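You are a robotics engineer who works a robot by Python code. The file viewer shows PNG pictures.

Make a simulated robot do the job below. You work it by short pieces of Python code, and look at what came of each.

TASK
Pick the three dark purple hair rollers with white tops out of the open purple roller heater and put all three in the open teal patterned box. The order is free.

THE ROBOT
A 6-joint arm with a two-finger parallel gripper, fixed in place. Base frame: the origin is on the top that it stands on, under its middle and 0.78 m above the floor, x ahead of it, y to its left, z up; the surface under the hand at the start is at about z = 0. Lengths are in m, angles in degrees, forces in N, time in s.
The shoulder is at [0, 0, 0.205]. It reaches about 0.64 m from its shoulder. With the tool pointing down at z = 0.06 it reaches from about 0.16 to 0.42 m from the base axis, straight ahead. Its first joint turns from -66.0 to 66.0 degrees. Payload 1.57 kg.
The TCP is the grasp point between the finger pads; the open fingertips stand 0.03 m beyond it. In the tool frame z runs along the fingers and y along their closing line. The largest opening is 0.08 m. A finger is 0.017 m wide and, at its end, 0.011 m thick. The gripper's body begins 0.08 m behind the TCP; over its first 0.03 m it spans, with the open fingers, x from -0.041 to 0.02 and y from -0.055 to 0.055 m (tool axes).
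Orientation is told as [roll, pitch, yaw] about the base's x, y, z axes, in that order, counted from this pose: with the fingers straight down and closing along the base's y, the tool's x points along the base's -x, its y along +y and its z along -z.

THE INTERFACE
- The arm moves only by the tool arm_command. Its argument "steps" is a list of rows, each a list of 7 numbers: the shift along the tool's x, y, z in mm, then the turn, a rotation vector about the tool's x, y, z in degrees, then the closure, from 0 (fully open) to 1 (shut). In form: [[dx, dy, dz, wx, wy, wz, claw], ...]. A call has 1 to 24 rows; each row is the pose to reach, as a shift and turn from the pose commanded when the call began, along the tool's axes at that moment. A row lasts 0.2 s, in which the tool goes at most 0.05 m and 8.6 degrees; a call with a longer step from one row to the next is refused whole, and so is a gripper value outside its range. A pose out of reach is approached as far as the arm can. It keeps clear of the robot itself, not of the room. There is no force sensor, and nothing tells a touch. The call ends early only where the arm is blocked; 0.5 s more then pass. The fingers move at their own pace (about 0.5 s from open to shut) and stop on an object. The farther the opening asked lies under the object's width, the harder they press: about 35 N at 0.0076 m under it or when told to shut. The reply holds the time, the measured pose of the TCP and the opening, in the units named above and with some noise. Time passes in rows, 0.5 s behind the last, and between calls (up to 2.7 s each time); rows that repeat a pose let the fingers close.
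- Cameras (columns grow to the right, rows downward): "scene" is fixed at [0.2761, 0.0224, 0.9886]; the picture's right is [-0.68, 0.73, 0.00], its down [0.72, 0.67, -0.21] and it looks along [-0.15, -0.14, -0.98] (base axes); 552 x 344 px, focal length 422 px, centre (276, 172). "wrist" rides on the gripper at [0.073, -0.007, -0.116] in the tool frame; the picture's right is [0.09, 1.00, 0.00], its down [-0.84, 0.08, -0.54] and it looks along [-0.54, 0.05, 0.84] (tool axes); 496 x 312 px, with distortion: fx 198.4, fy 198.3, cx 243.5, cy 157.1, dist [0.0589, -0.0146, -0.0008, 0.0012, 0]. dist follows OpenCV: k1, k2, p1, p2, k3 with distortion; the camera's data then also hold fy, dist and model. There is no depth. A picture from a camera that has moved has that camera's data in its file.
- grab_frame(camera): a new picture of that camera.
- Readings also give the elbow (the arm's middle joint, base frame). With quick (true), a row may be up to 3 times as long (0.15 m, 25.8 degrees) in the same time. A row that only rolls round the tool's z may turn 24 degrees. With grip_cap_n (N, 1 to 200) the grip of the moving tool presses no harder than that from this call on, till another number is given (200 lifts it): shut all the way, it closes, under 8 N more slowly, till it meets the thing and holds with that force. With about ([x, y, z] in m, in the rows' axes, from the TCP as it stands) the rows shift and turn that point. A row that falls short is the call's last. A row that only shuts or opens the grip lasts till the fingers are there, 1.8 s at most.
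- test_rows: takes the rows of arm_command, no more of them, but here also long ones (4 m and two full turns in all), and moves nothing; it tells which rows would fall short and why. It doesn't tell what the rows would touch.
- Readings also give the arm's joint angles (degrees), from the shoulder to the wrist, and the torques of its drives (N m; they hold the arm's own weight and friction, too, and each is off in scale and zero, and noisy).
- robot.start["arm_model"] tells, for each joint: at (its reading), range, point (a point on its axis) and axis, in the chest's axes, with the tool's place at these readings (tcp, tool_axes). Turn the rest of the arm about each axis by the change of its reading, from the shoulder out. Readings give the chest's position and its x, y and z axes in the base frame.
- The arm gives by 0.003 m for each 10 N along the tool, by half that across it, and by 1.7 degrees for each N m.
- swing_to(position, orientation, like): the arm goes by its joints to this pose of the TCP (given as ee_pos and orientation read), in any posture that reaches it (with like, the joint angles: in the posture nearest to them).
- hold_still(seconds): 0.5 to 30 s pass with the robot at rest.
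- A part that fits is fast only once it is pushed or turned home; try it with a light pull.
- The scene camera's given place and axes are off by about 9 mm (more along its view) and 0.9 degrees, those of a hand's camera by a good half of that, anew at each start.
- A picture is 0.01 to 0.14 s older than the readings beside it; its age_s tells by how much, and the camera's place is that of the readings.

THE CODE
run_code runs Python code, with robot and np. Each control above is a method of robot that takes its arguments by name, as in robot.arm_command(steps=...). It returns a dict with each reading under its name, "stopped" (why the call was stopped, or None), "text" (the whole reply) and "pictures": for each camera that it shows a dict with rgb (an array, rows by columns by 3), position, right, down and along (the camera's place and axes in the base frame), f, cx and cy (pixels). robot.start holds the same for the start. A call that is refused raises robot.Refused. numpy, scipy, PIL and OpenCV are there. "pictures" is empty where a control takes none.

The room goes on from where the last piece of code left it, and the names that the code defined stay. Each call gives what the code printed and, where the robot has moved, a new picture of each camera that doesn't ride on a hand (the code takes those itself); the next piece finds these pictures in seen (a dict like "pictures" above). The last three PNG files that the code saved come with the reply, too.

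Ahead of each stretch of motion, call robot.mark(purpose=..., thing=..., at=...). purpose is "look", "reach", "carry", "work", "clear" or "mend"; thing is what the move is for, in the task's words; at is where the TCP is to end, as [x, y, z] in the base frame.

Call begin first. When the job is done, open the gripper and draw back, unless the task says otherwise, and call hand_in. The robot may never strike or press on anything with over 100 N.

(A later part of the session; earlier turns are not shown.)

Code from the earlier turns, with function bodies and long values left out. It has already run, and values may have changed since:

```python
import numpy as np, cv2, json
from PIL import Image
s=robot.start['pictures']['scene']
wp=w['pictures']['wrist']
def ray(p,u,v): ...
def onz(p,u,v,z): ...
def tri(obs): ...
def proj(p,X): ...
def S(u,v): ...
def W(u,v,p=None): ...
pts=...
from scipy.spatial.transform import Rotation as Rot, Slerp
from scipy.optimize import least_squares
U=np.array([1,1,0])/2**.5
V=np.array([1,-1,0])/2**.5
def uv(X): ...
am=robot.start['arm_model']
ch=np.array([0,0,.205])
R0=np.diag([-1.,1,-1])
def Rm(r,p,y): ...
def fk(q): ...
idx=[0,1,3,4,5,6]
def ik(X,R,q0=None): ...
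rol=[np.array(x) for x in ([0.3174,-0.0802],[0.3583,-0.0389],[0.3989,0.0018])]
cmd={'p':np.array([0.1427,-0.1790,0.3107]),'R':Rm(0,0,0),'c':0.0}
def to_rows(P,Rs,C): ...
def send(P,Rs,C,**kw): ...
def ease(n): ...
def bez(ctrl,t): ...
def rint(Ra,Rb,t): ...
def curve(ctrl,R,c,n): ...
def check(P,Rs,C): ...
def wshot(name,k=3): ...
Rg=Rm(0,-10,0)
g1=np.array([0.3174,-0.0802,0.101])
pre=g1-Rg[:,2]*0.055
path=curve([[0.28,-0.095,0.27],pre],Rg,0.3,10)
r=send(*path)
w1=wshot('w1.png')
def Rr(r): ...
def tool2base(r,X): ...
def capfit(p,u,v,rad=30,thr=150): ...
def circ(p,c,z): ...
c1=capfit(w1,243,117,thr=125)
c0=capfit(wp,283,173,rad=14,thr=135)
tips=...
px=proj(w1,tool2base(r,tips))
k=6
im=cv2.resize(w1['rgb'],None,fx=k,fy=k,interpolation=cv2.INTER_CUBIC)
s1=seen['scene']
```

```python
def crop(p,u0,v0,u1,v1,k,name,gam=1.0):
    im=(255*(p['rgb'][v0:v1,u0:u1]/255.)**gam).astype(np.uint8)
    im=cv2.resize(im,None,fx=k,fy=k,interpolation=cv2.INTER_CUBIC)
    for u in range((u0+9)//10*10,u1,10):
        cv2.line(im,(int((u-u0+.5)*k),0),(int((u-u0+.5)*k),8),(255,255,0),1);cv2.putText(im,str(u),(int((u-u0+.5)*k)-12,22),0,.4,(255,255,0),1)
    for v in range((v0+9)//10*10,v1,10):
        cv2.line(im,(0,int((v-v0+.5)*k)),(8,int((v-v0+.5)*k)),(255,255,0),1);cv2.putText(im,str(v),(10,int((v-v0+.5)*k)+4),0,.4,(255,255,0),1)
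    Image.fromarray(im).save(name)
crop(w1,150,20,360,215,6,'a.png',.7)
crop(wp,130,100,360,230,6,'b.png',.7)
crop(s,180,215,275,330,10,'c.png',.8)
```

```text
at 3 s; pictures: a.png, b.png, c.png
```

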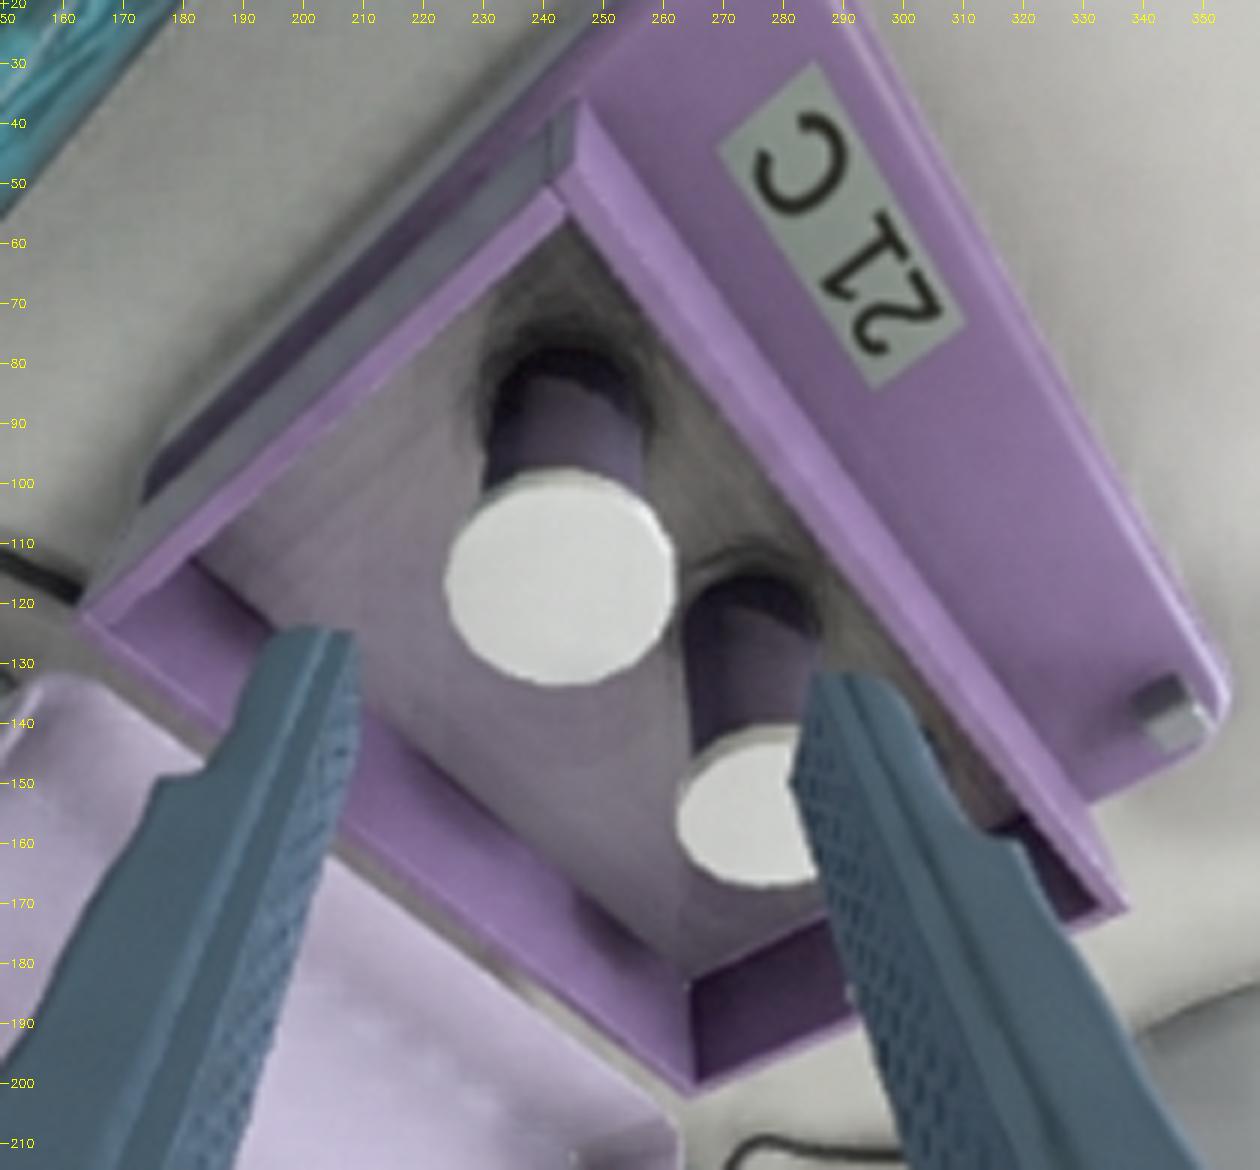

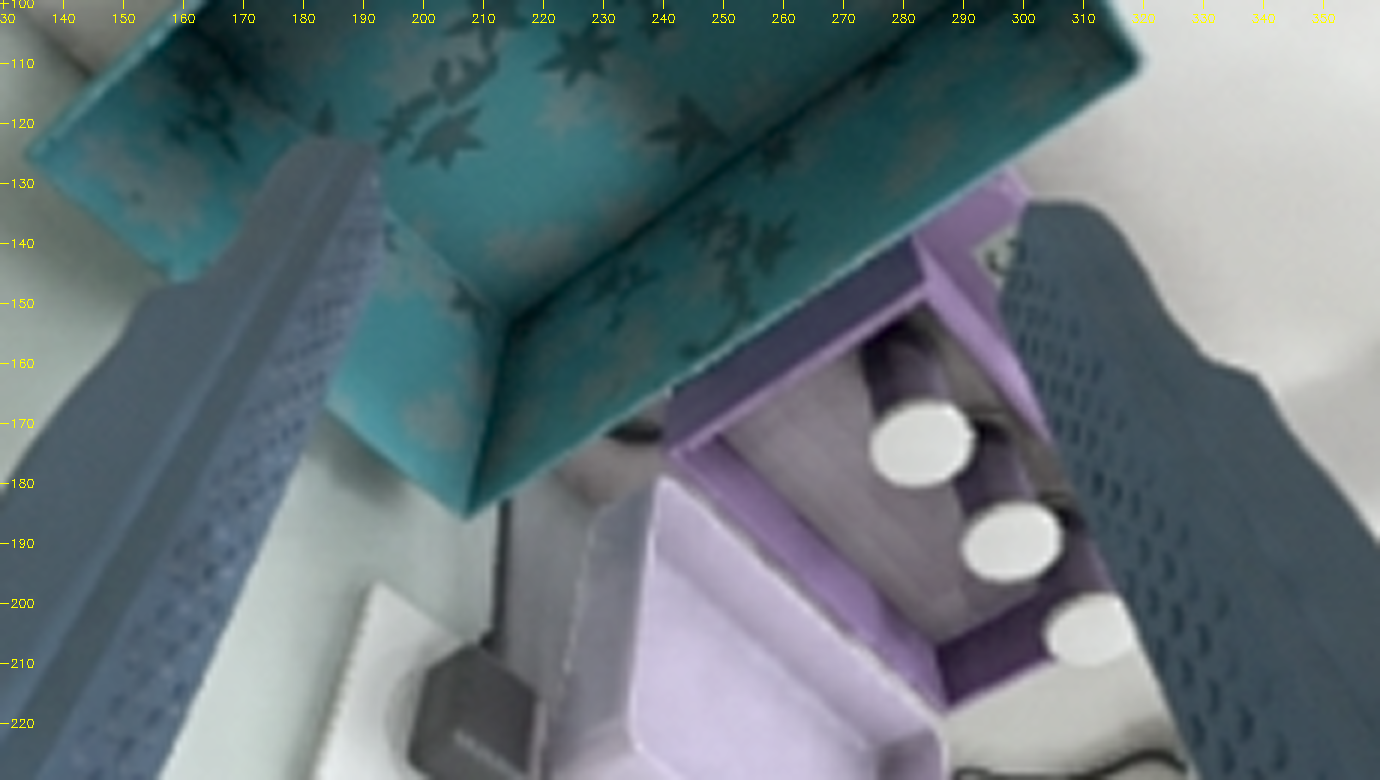

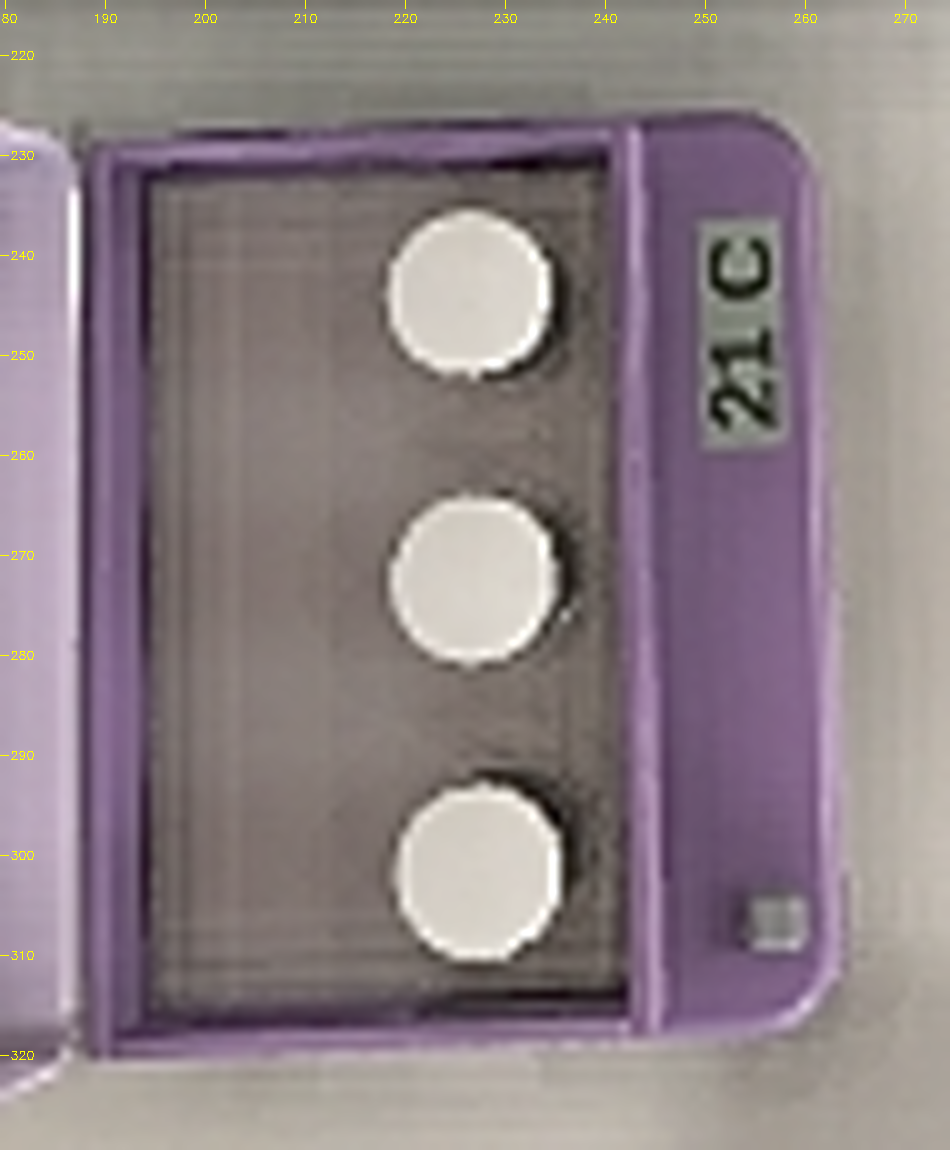

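```python
A_=lambda u,v:('w1',150+(u+.5)/6-.5,20+(v+.5)/6-.5)
B_=lambda u,v:('w0',130+(u+.5)/6-.5,100+(v+.5)/6-.5)
C_=lambda u,v:('s',180+(u+.5)/10-.5,215+(v+.5)/10-.5)
S_=lambda u,v:('s',)+S(u,v)[1:]
W_=lambda n,u,v:(n,(u+.5)/3-.5,(v+.5)/3-.5)
cams={'s':s,'w0':wp,'w1':w1}; poses={'w0':robot.start,'w1':r}
F={'r1':[A_(561,583),B_(922,445),C_(469,293)],'r2':[A_(771,812),B_(1012,544),C_(473,579)],'r3':[B_(1093,631),C_(479,873)],
'rimF1':[A_(573,168),B_(927,288),C_(632,128)],'rimB1':[A_(78,620),B_(668,455),C_(92,148)],'rimB2':[A_(692,1098),B_(946,716),C_(94,1057)],'rimF2':[A_(1129,908),C_(655,1030)],
'floorB2':[A_(689,987),B_(936,650),C_(148,1015)],'d1':[A_(814,61),C_(781,217)],'d2':[A_(716,148),C_(699,220),B_(972,252)],'d3':[A_(875,391),C_(702,450)],'d4':[A_(966,323),C_(787,448)],
'btn':[A_(1173,728),C_(779,923)],'boxFR':[W_('w1',181,430),B_(466,518),S_(171,470)],'boxNR':[B_(1142,66),S_(763,455)],'boxFL':[B_(26,155),S_(181,85)],
'boxfloorFR':[W_('w1',335,228),B_(508,322)],'leaf':[W_('w1',143,112),B_(688,130),S_(470,440)],'leaf2':[B_(578,60),S_(449,351)],'leaf3':[B_(447,140),S_(325,342)]}
FG=[([A_(354,633),A_(820,673)],[B_(376,146),B_(1029,203)],[.0085,.002,.03]),([A_(360,738),A_(790,781)],[B_(385,245),B_(998,305)],[-.0085,.002,.03]),([A_(158,778),A_(1018,840)],[B_(148,294),B_(1256,375)],[.0085,.018,-.005])]
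def corr(p,e):
    M=np.array([p['right'],p['down'],p['along']]).T
    q=dict(p);q['position']=p['position']+M@e[:3]
    M2=M@Rot.from_rotvec(e[3:6]).as_matrix();q['right'],q['down'],q['along']=M2.T
    return q
names=list(F)
X0=np.array([tri([(cams[c],a,b) for c,a,b in F[n]])[0] for n in names])
def res(x):
    ew,es=x[:6],x[6:12];G=x[12:21].reshape(3,3);X=x[21:].reshape(-1,3)
    cc={k:corr(p,es if k=='s' else ew) for k,p in cams.items()}
    o=[ew[:3]/.003,ew[3:]/.006,es[:3]/[.006,.006,.01],es[3:]/.01]
    for n,P in zip(names,X):
        for c,a,b in F[n]: o.append((proj(cc[c],P)[0]-[a,b])/(.4 if c=='s' else .6))
    for (o1,o0,_),g in zip(FG,G):
        for ob,gap in ((o1,.028),(o0,.04)):
            for (c,a,b),sg in zip(ob,(-1,1)):
                o.append((proj(cc[c],tool2base(poses[c],[g[0],sg*(gap+g[1]),g[2]]))[0]-[a,b])/.7)
    o.append([(G[0,0]+G[1,0])/.001,(G[0,2]-.029)/.002,(G[1,2]-.029)/.002,(G[0,0]-.0085)/.002])
    Z=dict(zip(names,X[:,2]))
    o.append([(Z['r1']-Z['r2'])/.0004,(Z['r3']-Z['r2'])/.0004]+[(Z[k]-Z['rimF1'])/.0007 for k in('rimB1','rimB2','rimF2')]+[(Z[k]-Z['boxFR'])/.001 for k in('boxNR','boxFL')]+[(Z[k]-.003)/.002 for k in('boxfloorFR','leaf','leaf2','leaf3')])
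    return np.concatenate([np.ravel(a) for a in o])
o=least_squares(res,np.r_[np.zeros(12),np.ravel([f[2] for f in FG]),X0.ravel()],loss='soft_l1',x_scale=.003)
print('cost',o.cost,'max',np.abs(o.fun).max());ew,es=o.x[:6],o.x[6:12]
print(ew[:3],np.degrees(ew[3:]),es[:3],np.degrees(es[3:]));print(o.x[12:21].reshape(3,3))
XX=dict(zip(names,o.x[21:].reshape(-1,3)))
sd=np.sqrt(np.diag(np.linalg.inv(o.jac.T@o.jac)))[21:].reshape(-1,3)
for n,d in zip(names,sd): print(n,XX[n],uv(XX[n]),d)
w1c=corr(w1,ew)
print('cap',circ(w1c,c1,XX['r1'][2]))
for z in (.03,.035,.04): print('body',z,onz(w1c,*A_(562,346)[1:],z),onz(w1c,*A_(487,420)[1:],z+.01),onz(w1c,*A_(640,420)[1:],z+.01))
```

```text
cost 206.50775125162767 max 72.89074794618304
[-0.0022 -0.0046  0.0122] [-0.2217 -0.0477 -0.0698] [-0.0059 -0.002   0.0012] [0.0864 0.1915 0.1727]
[[ 0.0075  0.0001  0.0292]
 [-0.0073 -0.0002  0.0296]
 [ 0.0067  0.0139 -0.0054]]
r1 [ 0.3169 -0.085   0.0912] [0.1639 0.2842 0.0912] [0.0024 0.0007 0.003 ]
r2 [ 0.3584 -0.0445  0.0912] [0.222  0.2849 0.0912] [0.0026 0.0008 0.003 ]
r3 [ 0.3993 -0.0031  0.0912] [0.2801 0.2845 0.0912] [0.0028 0.001  0.003 ]
rimF1 [ 0.2693 -0.0878  0.0643] [0.1284 0.2526 0.0643] [0.0023 0.0007 0.0029]
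rimB1 [ 0.3507 -0.1696  0.064 ] [0.128  0.3679 0.064 ] [0.0026 0.0011 0.0029]
rimB2 [ 0.4835 -0.0367  0.0643] [0.3159 0.3679 0.0643] [0.0031 0.0009 0.0028]
rimF2 [0.4011 0.0447 0.0644] [0.3152 0.252  0.0644] [0.0028 0.0012 0.0029]
floorB2 [ 0.4767 -0.0364  0.0328] [0.3113 0.3628 0.0328] [0.0031 0.0009 0.0031]
d1 [ 0.2603 -0.0529  0.0328] [0.1466 0.2215 0.0328] [0.0025 0.0009 0.0048]
d2 [ 0.2729 -0.0655  0.0318] [0.1467 0.2393 0.0318] [0.0025 0.0008 0.0039]
d3 [ 0.3088 -0.0301  0.0313] [0.197  0.2396 0.0313] [0.0026 0.001  0.0039]
d4 [ 0.2962 -0.0172  0.03  ] [0.1973 0.2216 0.03  ] [0.0026 0.0011 0.0039]
btn [0.3706 0.0496 0.0403] [0.2971 0.227  0.0403] [0.0028 0.0013 0.0034]
boxFR [ 0.3456 -0.2368  0.1126] [0.0769 0.4118 0.1126] [0.0025 0.0012 0.0029]
boxNR [ 0.1731 -0.0601  0.1125] [0.0799 0.1649 0.1125] [0.0023 0.0011 0.003 ]
boxFL [ 0.2256 -0.3543  0.1127] [-0.091   0.4101  0.1127] [0.0024 0.0015 0.003 ]
boxfloorFR [ 0.3297 -0.2402  0.0073] [0.0633 0.403  0.0073] [0.0035 0.0044 0.0064]
leaf [ 0.2526 -0.1709  0.1488] [0.0578 0.2994 0.1488] [0.0022 0.0011 0.0032]
leaf2 [ 0.2245 -0.213   0.0028] [0.0082 0.3093 0.0028] [0.0024 0.0013 0.0019]
leaf3 [ 0.261  -0.2598  0.0019] [0.0008 0.3682 0.0019] [0.0025 0.0015 0.0022]
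cap [ 0.3178 -0.0847  0.0172]
body 0.03 [ 0.3062 -0.0867  0.03  ] [ 0.3164 -0.099   0.04  ] [ 0.3138 -0.072   0.04  ]
body 0.035 [ 0.3042 -0.0868  0.035 ] [ 0.3141 -0.0988  0.045 ] [ 0.3116 -0.0724  0.045 ]
body 0.04 [ 0.3023 -0.0869  0.04  ] [ 0.3118 -0.0986  0.05  ] [ 0.3094 -0.0729  0.05  ]
at 3 s; pictures: none, as the robot has not moved
```

```python
F['leaf']=[B_(688,130),S_(470,440)]
X0=np.array([tri([(cams[c],a,b) for c,a,b in F[n]])[0] for n in names])
o=least_squares(res,np.r_[np.zeros(12),np.ravel([f[2] for f in FG]),X0.ravel()],loss='soft_l1',x_scale=.003)
print('cost',o.cost,'max',np.abs(o.fun).max());ew,es=o.x[:6],o.x[6:12]
print(o.fun.round(1))
print(ew[:3],np.degrees(ew[3:]),es[:3],np.degrees(es[3:]));print(o.x[12:21].reshape(3,3))
XX=dict(zip(names,o.x[21:].reshape(-1,3)))
sd=np.sqrt(np.diag(np.linalg.inv(o.jac.T@o.jac)))[21:].reshape(-1,3)
for n,d in zip(names,sd): print(n,XX[n],uv(XX[n]),d)
w1c=corr(w1,ew)
print('cap',circ(w1c,c1,XX['r1'][2]))
```

```text
cost 31.382128611960514 max 3.7717363705112916
[-0.8 -1.1  2.7  0.2  0.1 -0.1 -0.5 -0.3  0.   0.4  0.2  0.5 -0.2  0.
 -0.2  0.   0.4  0.2  0.4 -0.2 -0.5  0.1 -0.3  0.   0.1  0.5  0.1 -0.2
  0.3  0.   0.3 -1.  -1.  -0.1 -0.3  0.9 -0.2 -0.2  1.1 -0.1 -0.2 -0.
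 -0.1  0.3  0.2  0.   0.2 -0.7 -0.6  0.2  0.  -0.1  0.1  0.2 -0.1 -0.
  0.  -0.  -0.1  0.  -0.2  0.   0.5  0.1 -0.1  0.1 -0.4  0.2  1.   0.
 -0.1  0.1  0.2 -0.   0.5 -0.3 -0.9  0.   0.1 -0.3  0.3  0.2 -0.3 -0.1
  0.5  0.3 -0.2 -0.4 -0.  -0.2 -0.1  0.2  0.5  0.2 -3.8 -3.  -2.6  0.1
  0.7  0.4  0.2 -0.3 -0.2  0.   0.6  0.3 -0.1 -0.5 -1.4  0.4 -1.9  0.2
  1.2 -0.2  1.8 -0.4 -1.9  0.6 -1.1 -1.3  1.1  1.7  1.5 -0.6 -1.7  0.2
 -1.8  1.3  2.  -1.7  1.3 -0.1  0.2  0.   0.2 -0.4  0.  -0.1 -0.3 -0.
  0.3 -0.4  0.1  2.3  0.2  0.1 -0.3]
[-0.0024 -0.0033  0.008 ] [ 0.0639  0.0209 -0.0268] [-0.0028 -0.002   0.0003] [0.202  0.1359 0.2905]
[[ 0.0076  0.0011  0.029 ]
 [-0.0075  0.0007  0.0294]
 [ 0.0075  0.0146 -0.0079]]
r1 [ 0.3144 -0.085   0.0942] [0.1622 0.2824 0.0942] [0.0021 0.0006 0.0026]
r2 [ 0.3559 -0.0445  0.0942] [0.2202 0.2831 0.0942] [0.0023 0.0008 0.0026]
r3 [ 0.3965 -0.003   0.0941] [0.2782 0.2825 0.0941] [0.0024 0.001  0.0026]
rimF1 [ 0.2668 -0.0878  0.0671] [0.1266 0.2507 0.0671] [0.002  0.0007 0.0024]
rimB1 [ 0.348  -0.1696  0.0669] [0.1261 0.366  0.0669] [0.0022 0.001  0.0025]
rimB2 [ 0.4805 -0.0368  0.0671] [0.3138 0.3658 0.0671] [0.0027 0.0009 0.0024]
rimF2 [0.3984 0.0447 0.0673] [0.3134 0.2501 0.0673] [0.0024 0.0011 0.0025]
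floorB2 [ 0.4738 -0.0365  0.0353] [0.3092 0.3608 0.0353] [0.0027 0.0009 0.0028]
d1 [ 0.2577 -0.0527  0.0346] [0.145  0.2195 0.0346] [0.0021 0.0009 0.0045]
d2 [ 0.2703 -0.0654  0.0341] [0.1449 0.2374 0.0341] [0.0021 0.0008 0.0036]
d3 [ 0.3062 -0.0299  0.034 ] [0.1953 0.2377 0.034 ] [0.0023 0.001  0.0036]
d4 [ 0.2936 -0.017   0.0326] [0.1956 0.2196 0.0326] [0.0022 0.0011 0.0036]
btn [0.3679 0.0496 0.0434] [0.2952 0.2251 0.0434] [0.0024 0.0013 0.003 ]
boxFR [ 0.3425 -0.2364  0.1162] [0.0751 0.4093 0.1162] [0.0021 0.0012 0.0025]
boxNR [ 0.1708 -0.0596  0.1159] [0.0786 0.1629 0.1159] [0.002  0.0011 0.0026]
boxFL [ 0.2226 -0.3536  0.1163] [-0.0926  0.4074  0.1163] [0.0021 0.0014 0.0026]
boxfloorFR [ 0.328  -0.2421  0.0076] [0.0607 0.4031 0.0076] [0.0037 0.005  0.0074]
leaf [ 0.2454 -0.175   0.0034] [0.0498 0.2973 0.0034] [0.0021 0.0016 0.0019]
leaf2 [ 0.2218 -0.213   0.0033] [0.0062 0.3075 0.0033] [0.0021 0.0013 0.0019]
leaf3 [ 0.2582 -0.26    0.0024] [-0.0012  0.3664  0.0024] [0.0021 0.0015 0.0019]
cap [ 0.3155 -0.0848  0.0172]
at 3 s; pictures: none, as the robot has not moved
```

```python
caps=[np.array([0.3150,-0.0849,0.092]),np.array([0.3563,-0.0444,0.092]),np.array([0.3969,-0.0030,0.092])]
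g1=caps[0]-Rg[:,2]*0.0115
tgt=g1+[-0.0005,0.001,0.0005]
path=curve([tgt-Rg[:,2]*0.025,tgt],Rg,0.3,5)
robot.mark(purpose='reach',thing='first hair roller',at=g1.tolist())
r=send(*path); print(g1)
w2=wshot('w2.png'); r2_=r
w2c=corr(w2,ew)
px=proj(w2c,caps[0]+[0,0,.002])[0];print(px)
cc=capfit(w2,*px,rad=45,thr=120)
for z in (.091,.094,.097): print(z,circ(w2c,cc,z))
```

```text
stopped None t 4.2 pos [0.3137, -0.0846, 0.1043] want [ 0.3125 -0.0839  0.1038] ori [-0.2, -9.9, -0.1] gap 0.056 
 q [9.0, 23.7, 0.0, 99.9, 1.9, 46.6, -10.0] tq [-0.35, -3.77, -0.31, -1.67, -0.37, -0.28, 0.06]
[ 0.313  -0.0849  0.1033]
[247.4714 152.1624]
0.091 [ 0.3185 -0.0848  0.0174]
0.094 [ 0.315  -0.0853  0.0177]
0.097 [ 0.3124 -0.0856  0.0172]
at 4 s; pictures: scene, w2.png
```

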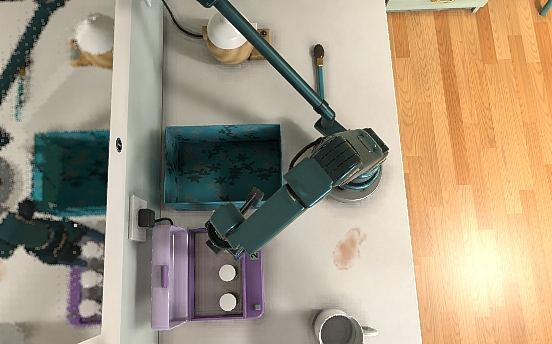

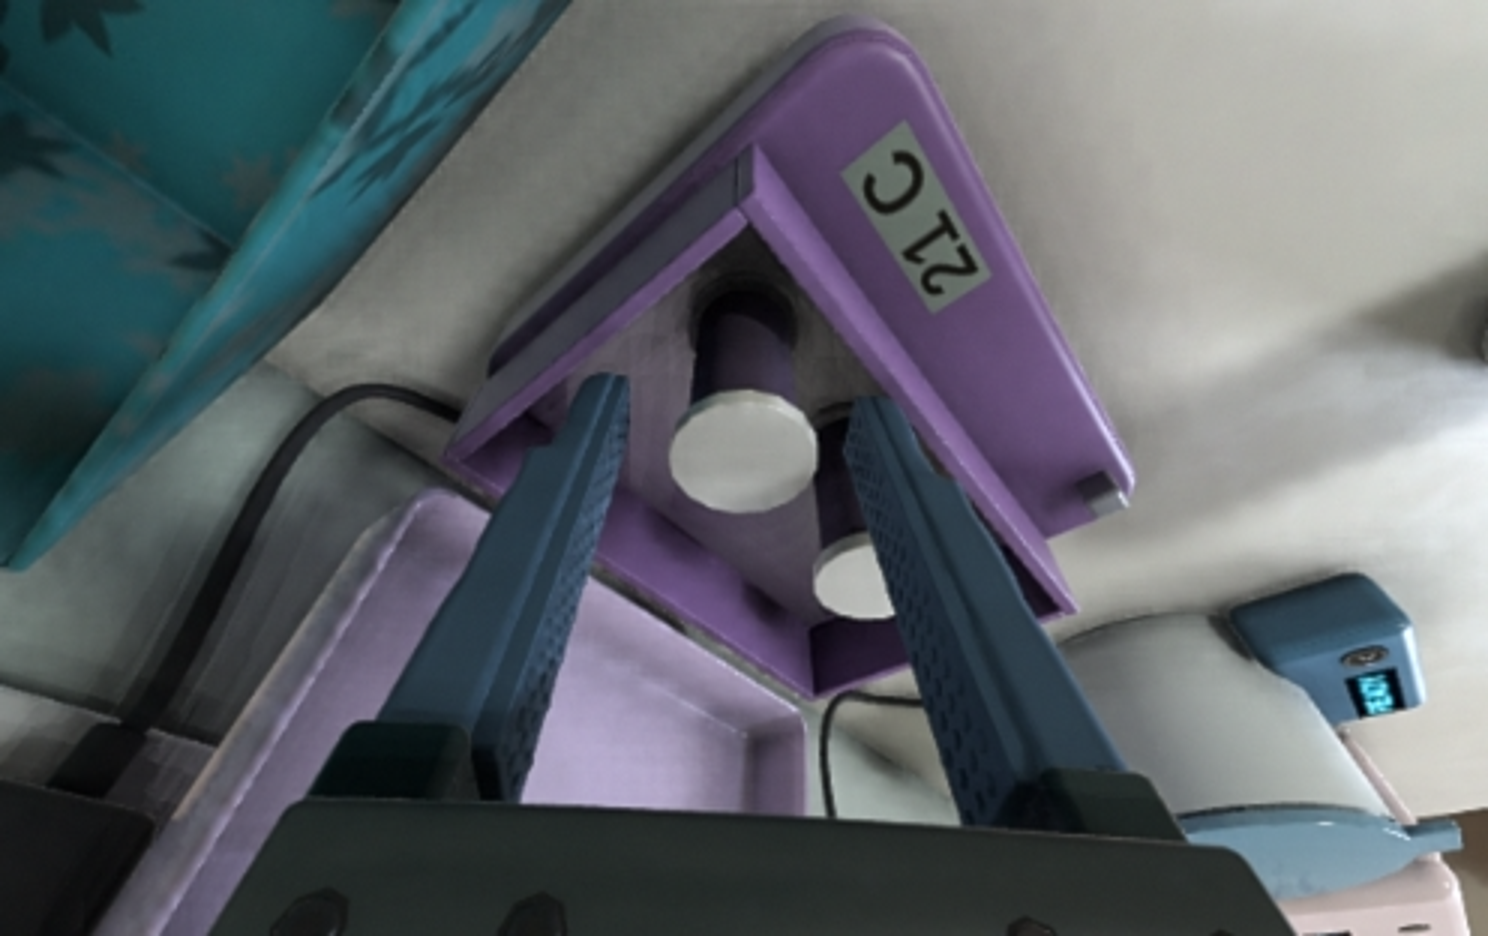

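```python
robot.mark(purpose='reach',thing='first hair roller',at=g1.tolist())
r=send([cmd['p']],[cmd['R']],[1.0],grip_cap_n=20)
rg1=r
w3=wshot('w3.png')
if 0.024<r['finger_gap']<0.037:
    up=cmd['p']+[0,0,0.095]
    robot.mark(purpose='carry',thing='first hair roller',at=up.tolist())
    r=send(*curve([up],Rg,1.0,8))
    w4=wshot('w4.png')
```

```text
stopped None t 5.8 pos [0.3138, -0.0845, 0.1041] want [ 0.3125 -0.0839  0.1038] ori [-0.2, -9.9, -0.1] gap 0.0319 
 q [8.9, 23.7, 0.0, 99.9, 1.9, 46.6, -10.0] tq [-0.05, -4.27, -0.36, -1.9, -0.3, -0.2, 0.01]
stopped None t 7.8 pos [0.3131, -0.0848, 0.1995] want [ 0.3125 -0.0839  0.1988] ori [-0.2, -9.9, -0.1] gap 0.0319 
 q [8.9, 17.3, 0.0, 80.6, 1.4, 72.2, -9.1] tq [0.01, -3.6, -0.29, -2.38, -0.36, -0.14, 0.01]
at 8 s; pictures: scene, w3.png, w4.png
```

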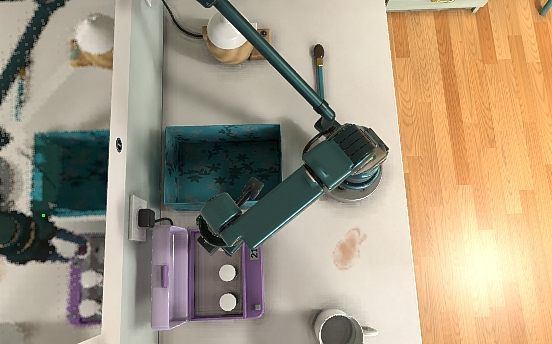

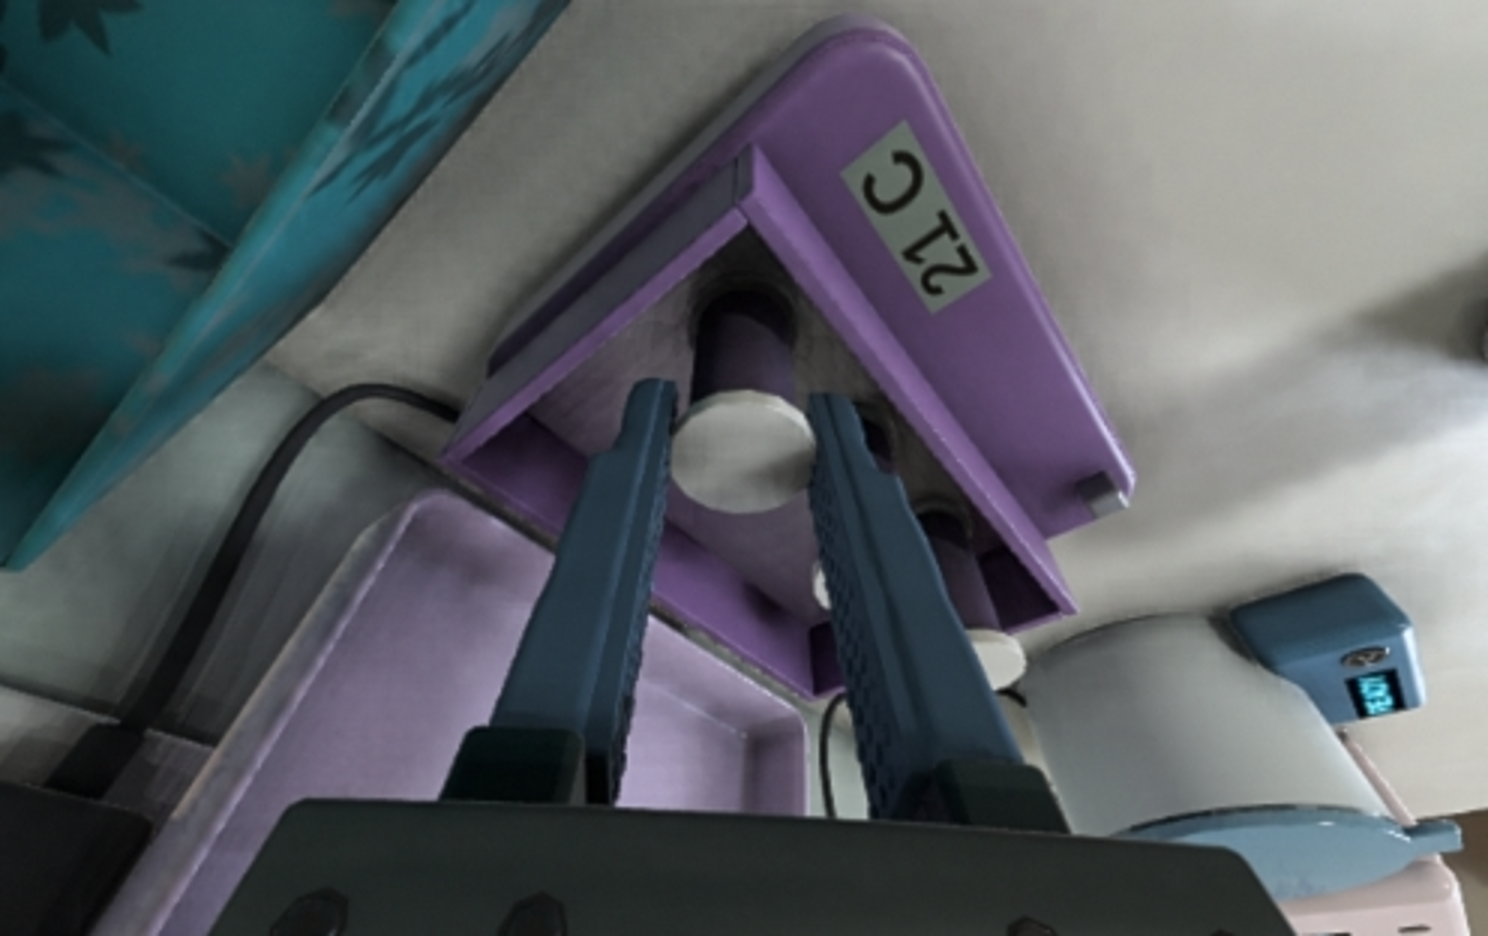

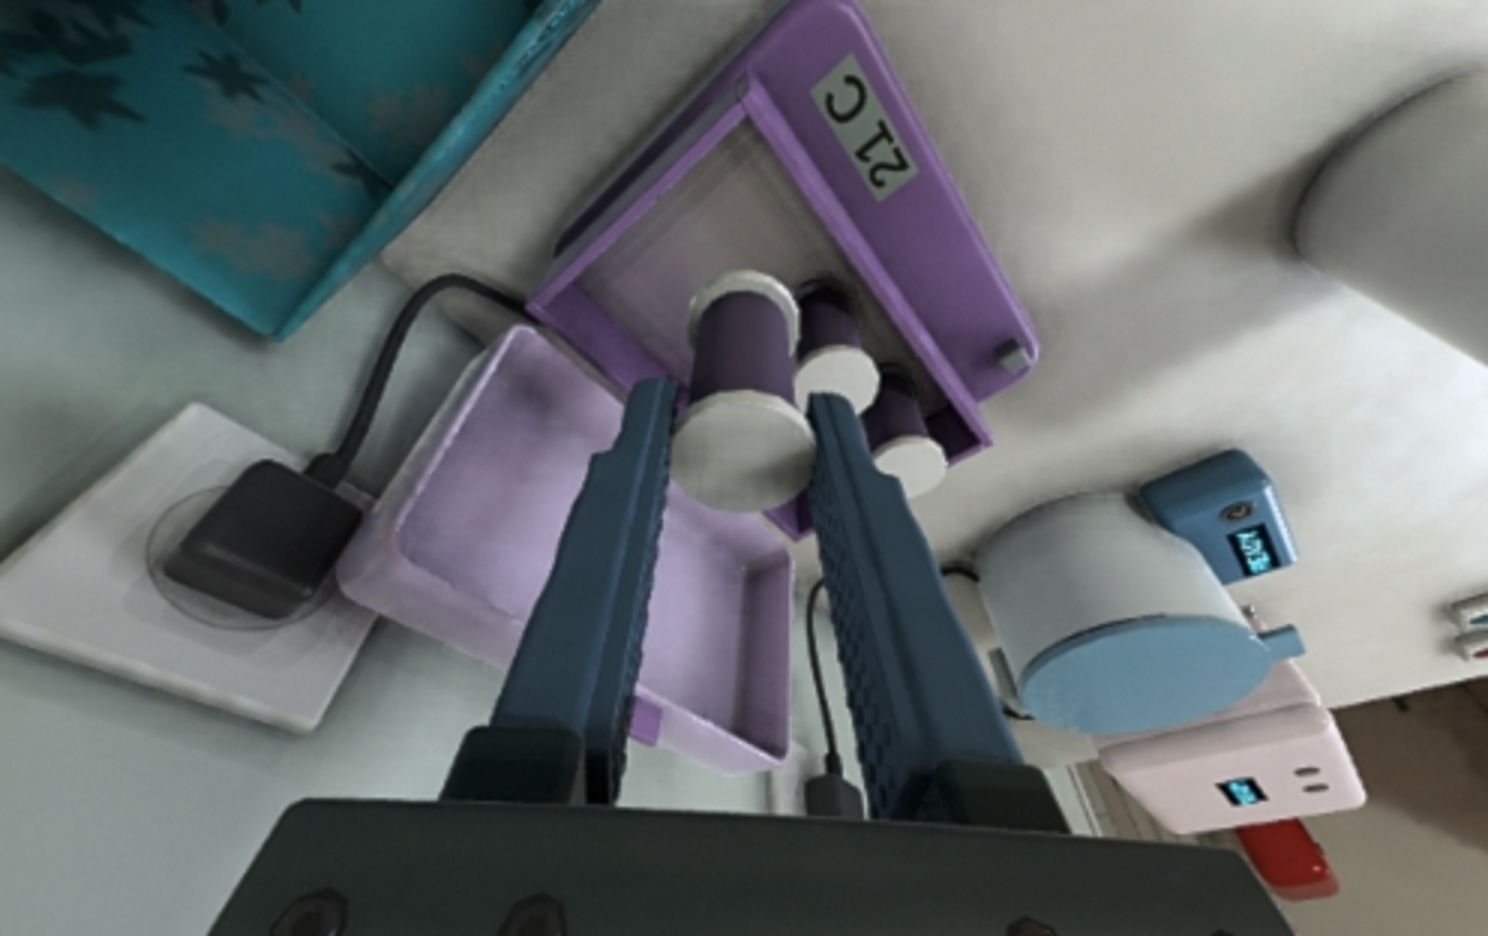

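```python
w4c=corr(w4,ew)
o_,d_=ray(w4c,*W(744,270)[1:]); capx=caps[0][0]+(r['ee_pos'][0]-0.3138)
Pb=o_+d_*((capx-0.017-o_[0])/d_[0]); print('bottom edge',Pb,'below TCP',r['ee_pos'][2]-Pb[2])
o_,d_=ray(w4c,*W(744,512)[1:]); Pt=o_+d_*((capx+0.017-o_[0])/d_[0]); print('top edge',Pt,'below TCP',r['ee_pos'][2]-Pt[2])
def UV(u,v,z): return u*U+v*V+[0,0,z]
def timed(way,n,Ra,Rb,ca,cb,rot=(0,1),cl=(0,1),a=0.25):
    # way: dense polyline; trapezoid speed along arc length
    way=np.array(way);L=np.r_[0,np.cumsum(np.linalg.norm(np.diff(way,axis=0),axis=1))]
    tt=np.linspace(0,1,1001);vv=np.minimum(1,np.minimum(tt/a,(1-tt)/(a*1.3)));ss=np.cumsum(vv);ss/=ss[-1]
    f=np.interp(np.arange(1,n+1)/n,tt,ss)
    P=[np.array([np.interp(x*L[-1],L,way[:,i]) for i in range(3)]) for x in f]
    def sm(x,ab):
        t=np.clip((x-ab[0])/(ab[1]-ab[0]),0,1);return .5*t+.5*t*t*(3-2*t)
    return P,[rint(Ra,Rb,sm(x,rot)) for x in f],[ca+(cb-ca)*sm(x,cl) for x in f]
def dense(ctrl): return [bez(ctrl,t) for t in np.linspace(0,1,60)]
def show(path):
    Rp=cmd['R'];pp=cmd['p']
    for p,R,c in zip(*path):
        print(uv(p),'step',round(np.linalg.norm(p-pp)*1000),'turn',round(np.degrees(Rot.from_matrix(Rp.T@R).magnitude()),1),'c',round(c,2));Rp=R;pp=p
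    print(robot.test_rows(steps=to_rows(*path))['text'])
Rp1=Rm(0,-10,-45)
p1=UV(-0.008,0.343,0.09)
way=dense([cmd['p'],UV(0.12,0.295,0.235),UV(-0.008,0.343,0.245),UV(-0.008,0.343,0.15)])+[p1]
path=timed(way,13,cmd['R'],Rp1,1,1,rot=(0,.85))
show(path)
```

```text
bottom edge [ 0.2973 -0.0854  0.1242] below TCP 0.07525831501795502
top edge [ 0.3313 -0.0817  0.1889] below TCP 0.01063723059031918
[0.158  0.2816 0.2017] step 5 turn 0.5 c 1.0
[0.1463 0.2858 0.209 ] step 14 turn 1.7 c 1.0
[0.1253 0.2935 0.2176] step 24 turn 3.7 c 1.0
[0.097  0.3039 0.2236] step 31 turn 5.9 c 1.0
[0.0679 0.3147 0.2243] step 31 turn 6.8 c 1.0
[0.0393 0.3253 0.2185] step 31 turn 7.1 c 1.0
[0.0138 0.3348 0.2038] step 31 turn 6.9 c 1.0
[-0.0031  0.3412  0.179 ] step 31 turn 6.1 c 1.0
[-0.008   0.343   0.1487] step 31 turn 4.7 c 1.0
[-0.008  0.343  0.123] step 26 turn 1.7 c 1.0
[-0.008   0.343   0.1046] step 18 turn 0.0 c 1.0
[-0.008   0.343   0.0936] step 11 turn 0.0 c 1.0
[-0.008  0.343  0.09 ] step 4 turn 0.0 c 1.0
every row is in reach
at 8 s; pictures: scene
```

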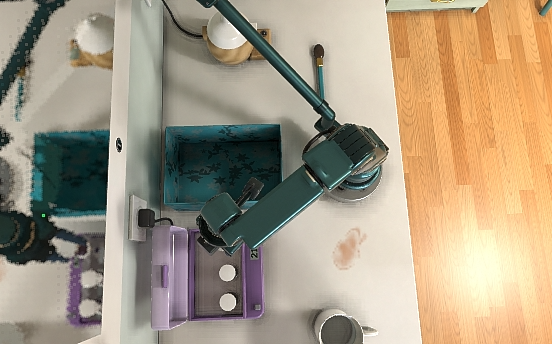

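```python
robot.mark(purpose='carry',thing='first hair roller',at=UV(-0.008,0.343,0.076).tolist())
r=send(*path)
w5=wshot('w5.png'); r5=r
crop(w5,130,0,370,200,6,'a.png',.6)
crop(wp,130,0,330,190,6,'b.png',.6)
```

```text
stopped None t 10.9 pos [0.2387, -0.2503, 0.0894] want [ 0.2369 -0.2482  0.09  ] ori [-0.1, -10.1, -45.1] gap 0.0319 
 q [39.0, 29.3, 0.0, 95.4, -1.7, 45.2, 7.2] tq [-0.1, -4.32, -0.37, -1.78, -0.33, -0.3, 0.02]
at 11 s; pictures: scene, w5.png, a.png, b.png
```

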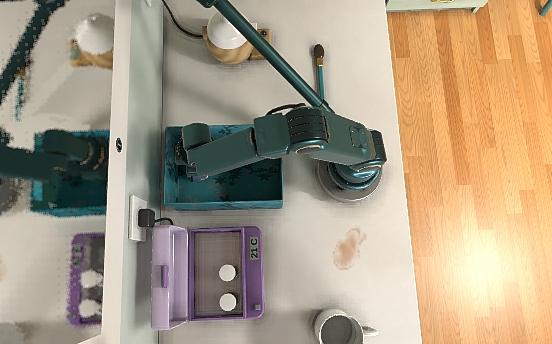

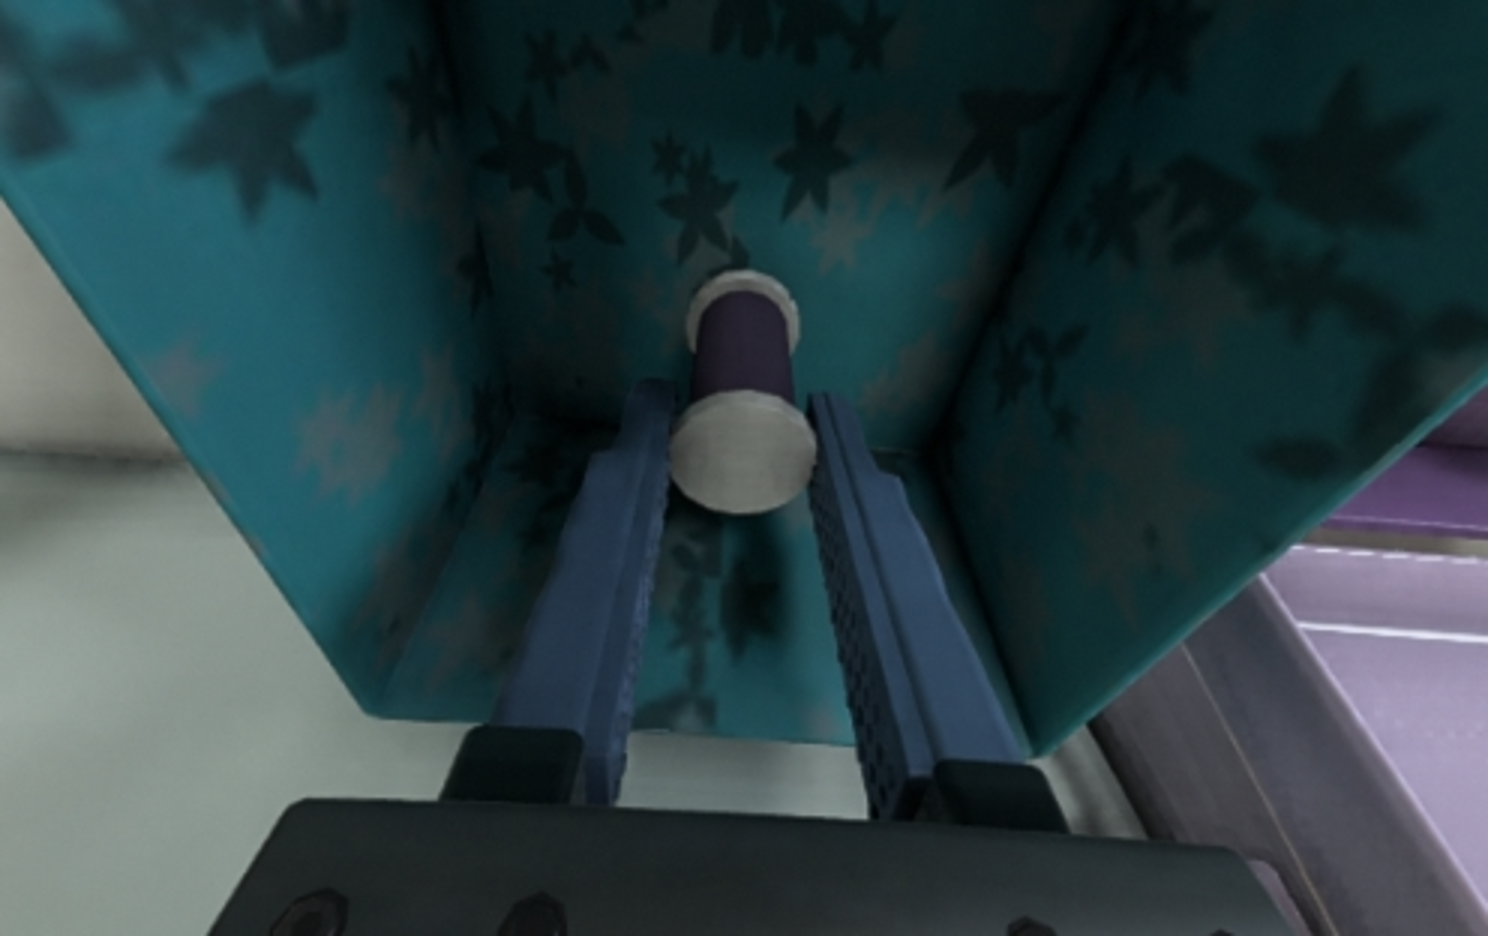

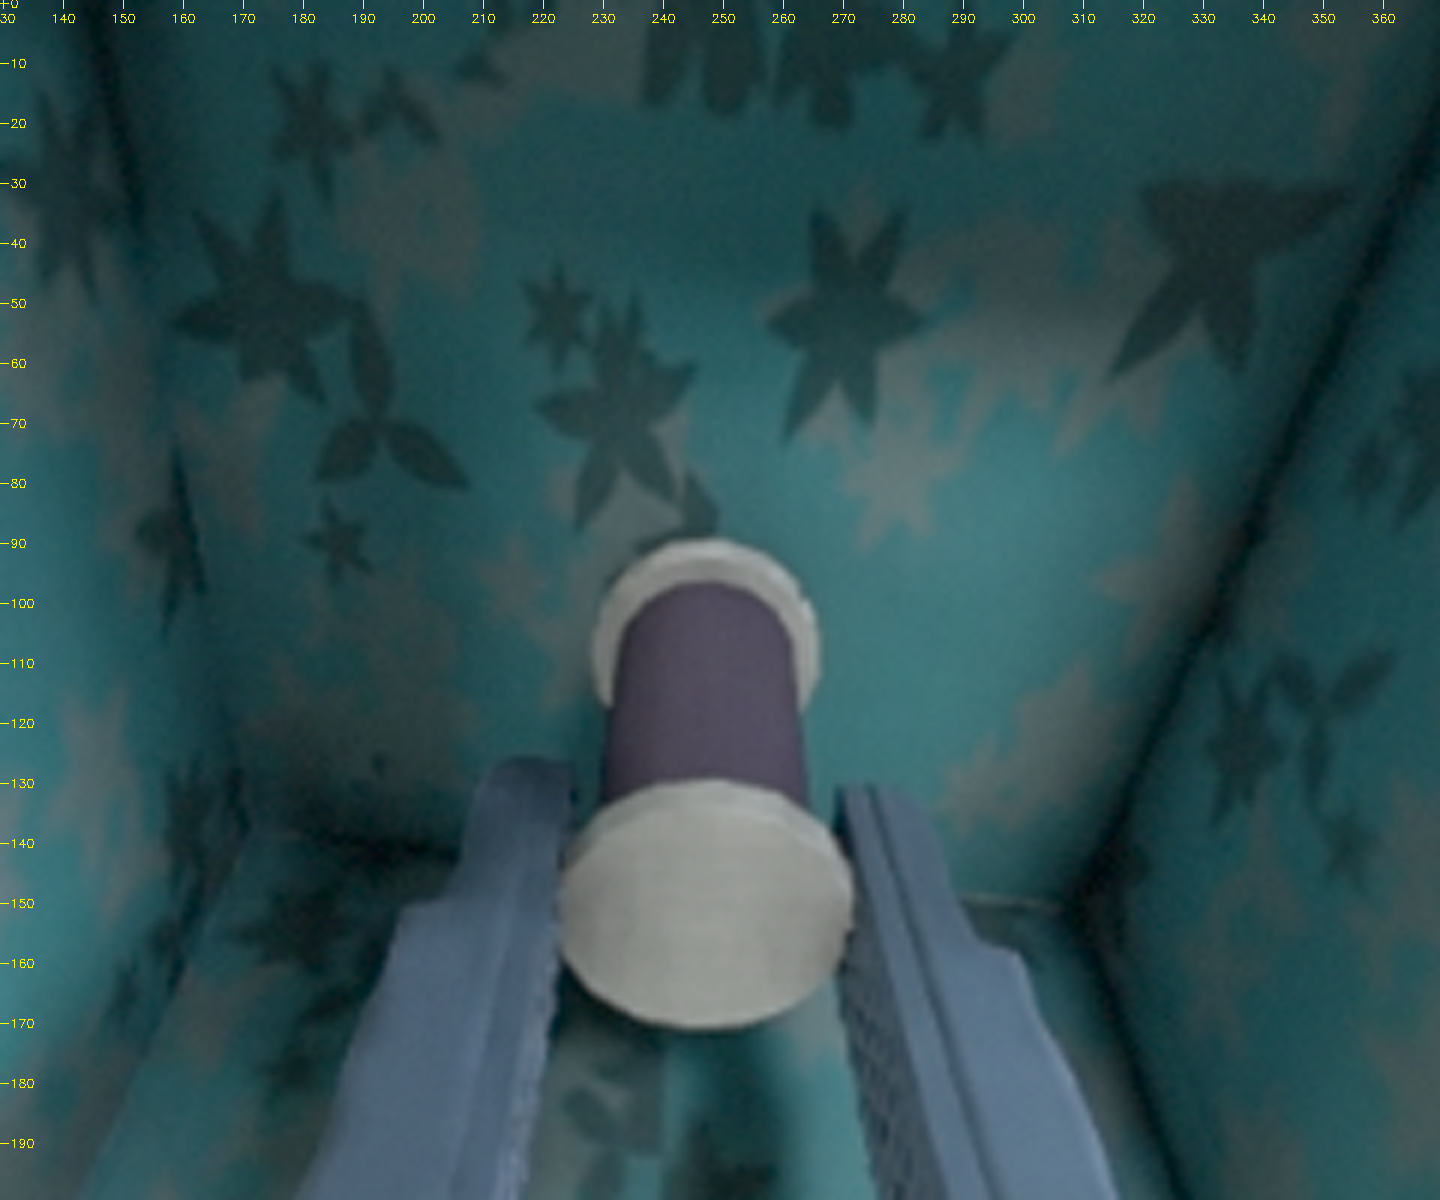

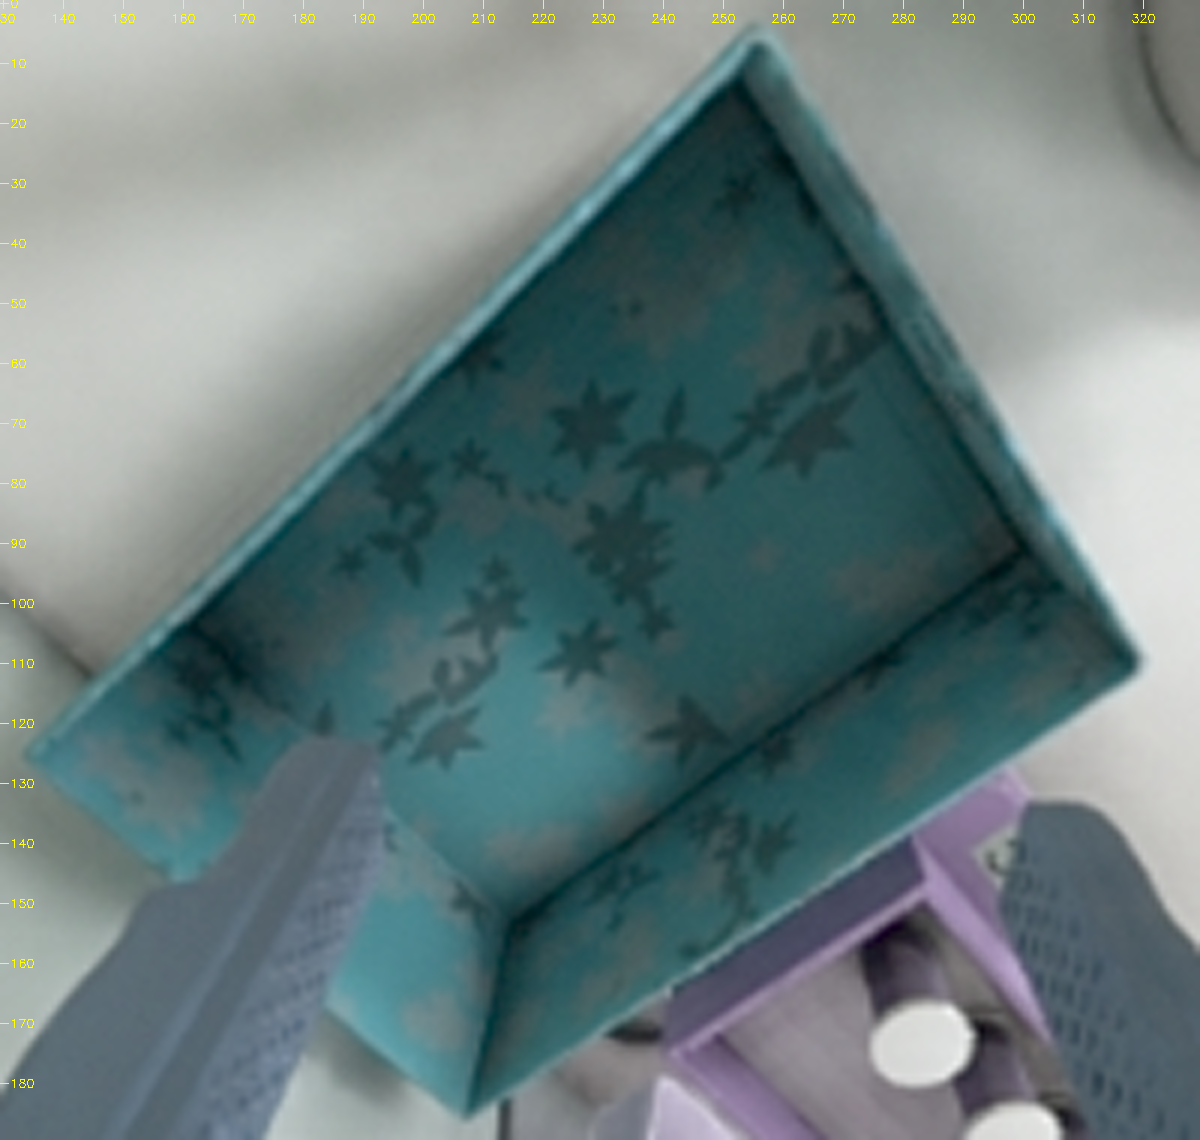

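```python
w5c=corr(w5,ew);w0c=corr(wp,ew)
Q=lambda p,u,v:(p,130+(u+.5)/6-.5,(v+.5)/6-.5)
for a,b in [((845,320),(579,654)),((338,545),(350,562)),((558,311),(497,573)),((262,312),(400,478)),((1112,379),(647,738)),((950,70),(655,621)),((380,425),(405,538))]:
    print(tri([Q(w5c,*a),Q(w0c,*b)]))
# silhouette fit of a vertical spool
th=np.linspace(0,2*np.pi,360)
def ring(x,y,z,rad): return (proj(w5c,np.c_[x+rad*np.cos(th),y+rad*np.sin(th),np.full(360,z)])-[130,0]+.5)*6-.5
def f(x):
    cx,cy,zt,zb,rad,t=x
    T=ring(cx,cy,zt,rad);T2=ring(cx,cy,zt-t,rad);B=ring(cx,cy,zb,rad);B2=ring(cx,cy,zb+t,rad)
    return [T[:,0].min()-559,T[:,0].max()-853,T[:,1].max()-1029,T2[:,1].min()-779,T[:,1].min()-803,B[:,1].min()-538,B2[:,0].min()-592,B2[:,0].max()-821,(rad-.017)/.0003]
oo=least_squares(f,[.24,-.252,.079,.018,.017,.004],x_scale=.001);print(oo.x,oo.fun,'below TCP',r5['ee_pos'][2]-oo.x[3])
```

```text
(array([ 0.2207, -0.2126,  0.0003]), [0.0007, 0.0007])
(array([ 0.1957, -0.2923,  0.002 ]), [0.0002, 0.0002])
(array([ 0.1938, -0.2418,  0.0036]), [0.0006, 0.0006])
(array([ 0.1677, -0.2749, -0.0008]), [0.0001, 0.0001])
(array([ 0.2564, -0.1866, -0.0117]), [0.0004, 0.0004])
(array([ 0.2043, -0.1869,  0.0074]), [0.0, 0.0])
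(array([ 0.188 , -0.2749, -0.004 ]), [0.0005, 0.0005])
[ 0.239  -0.2518  0.0829  0.019   0.017   0.0047] [-2.8993  1.4711 -1.9718 -0.1939  1.5945  0.3413  2.0234 -0.154   0.    ] below TCP 0.07038812528862118
at 11 s; pictures: none, as the robot has not moved
```

```python
pl=cmd['p']+[0,0,-0.0160]
r=send(*curve([pl],cmd['R'],1.0,3))
w6=wshot('w6.png');r6=r
crop(w6,130,0,370,200,6,'a.png',.6)
w6c=corr(w6,ew)
```

```text
stopped None t 11.8 pos [0.2374, -0.2494, 0.0743] want [ 0.2369 -0.2482  0.074 ] ori [-0.1, -10.1, -45.1] gap 0.0319 
 q [38.9, 31.1, 0.0, 97.7, -1.8, 41.1, 7.4] tq [-0.07, -4.3, -0.33, -1.66, -0.33, -0.31, 0.02]
at 12 s; pictures: scene, w6.png, a.png
```

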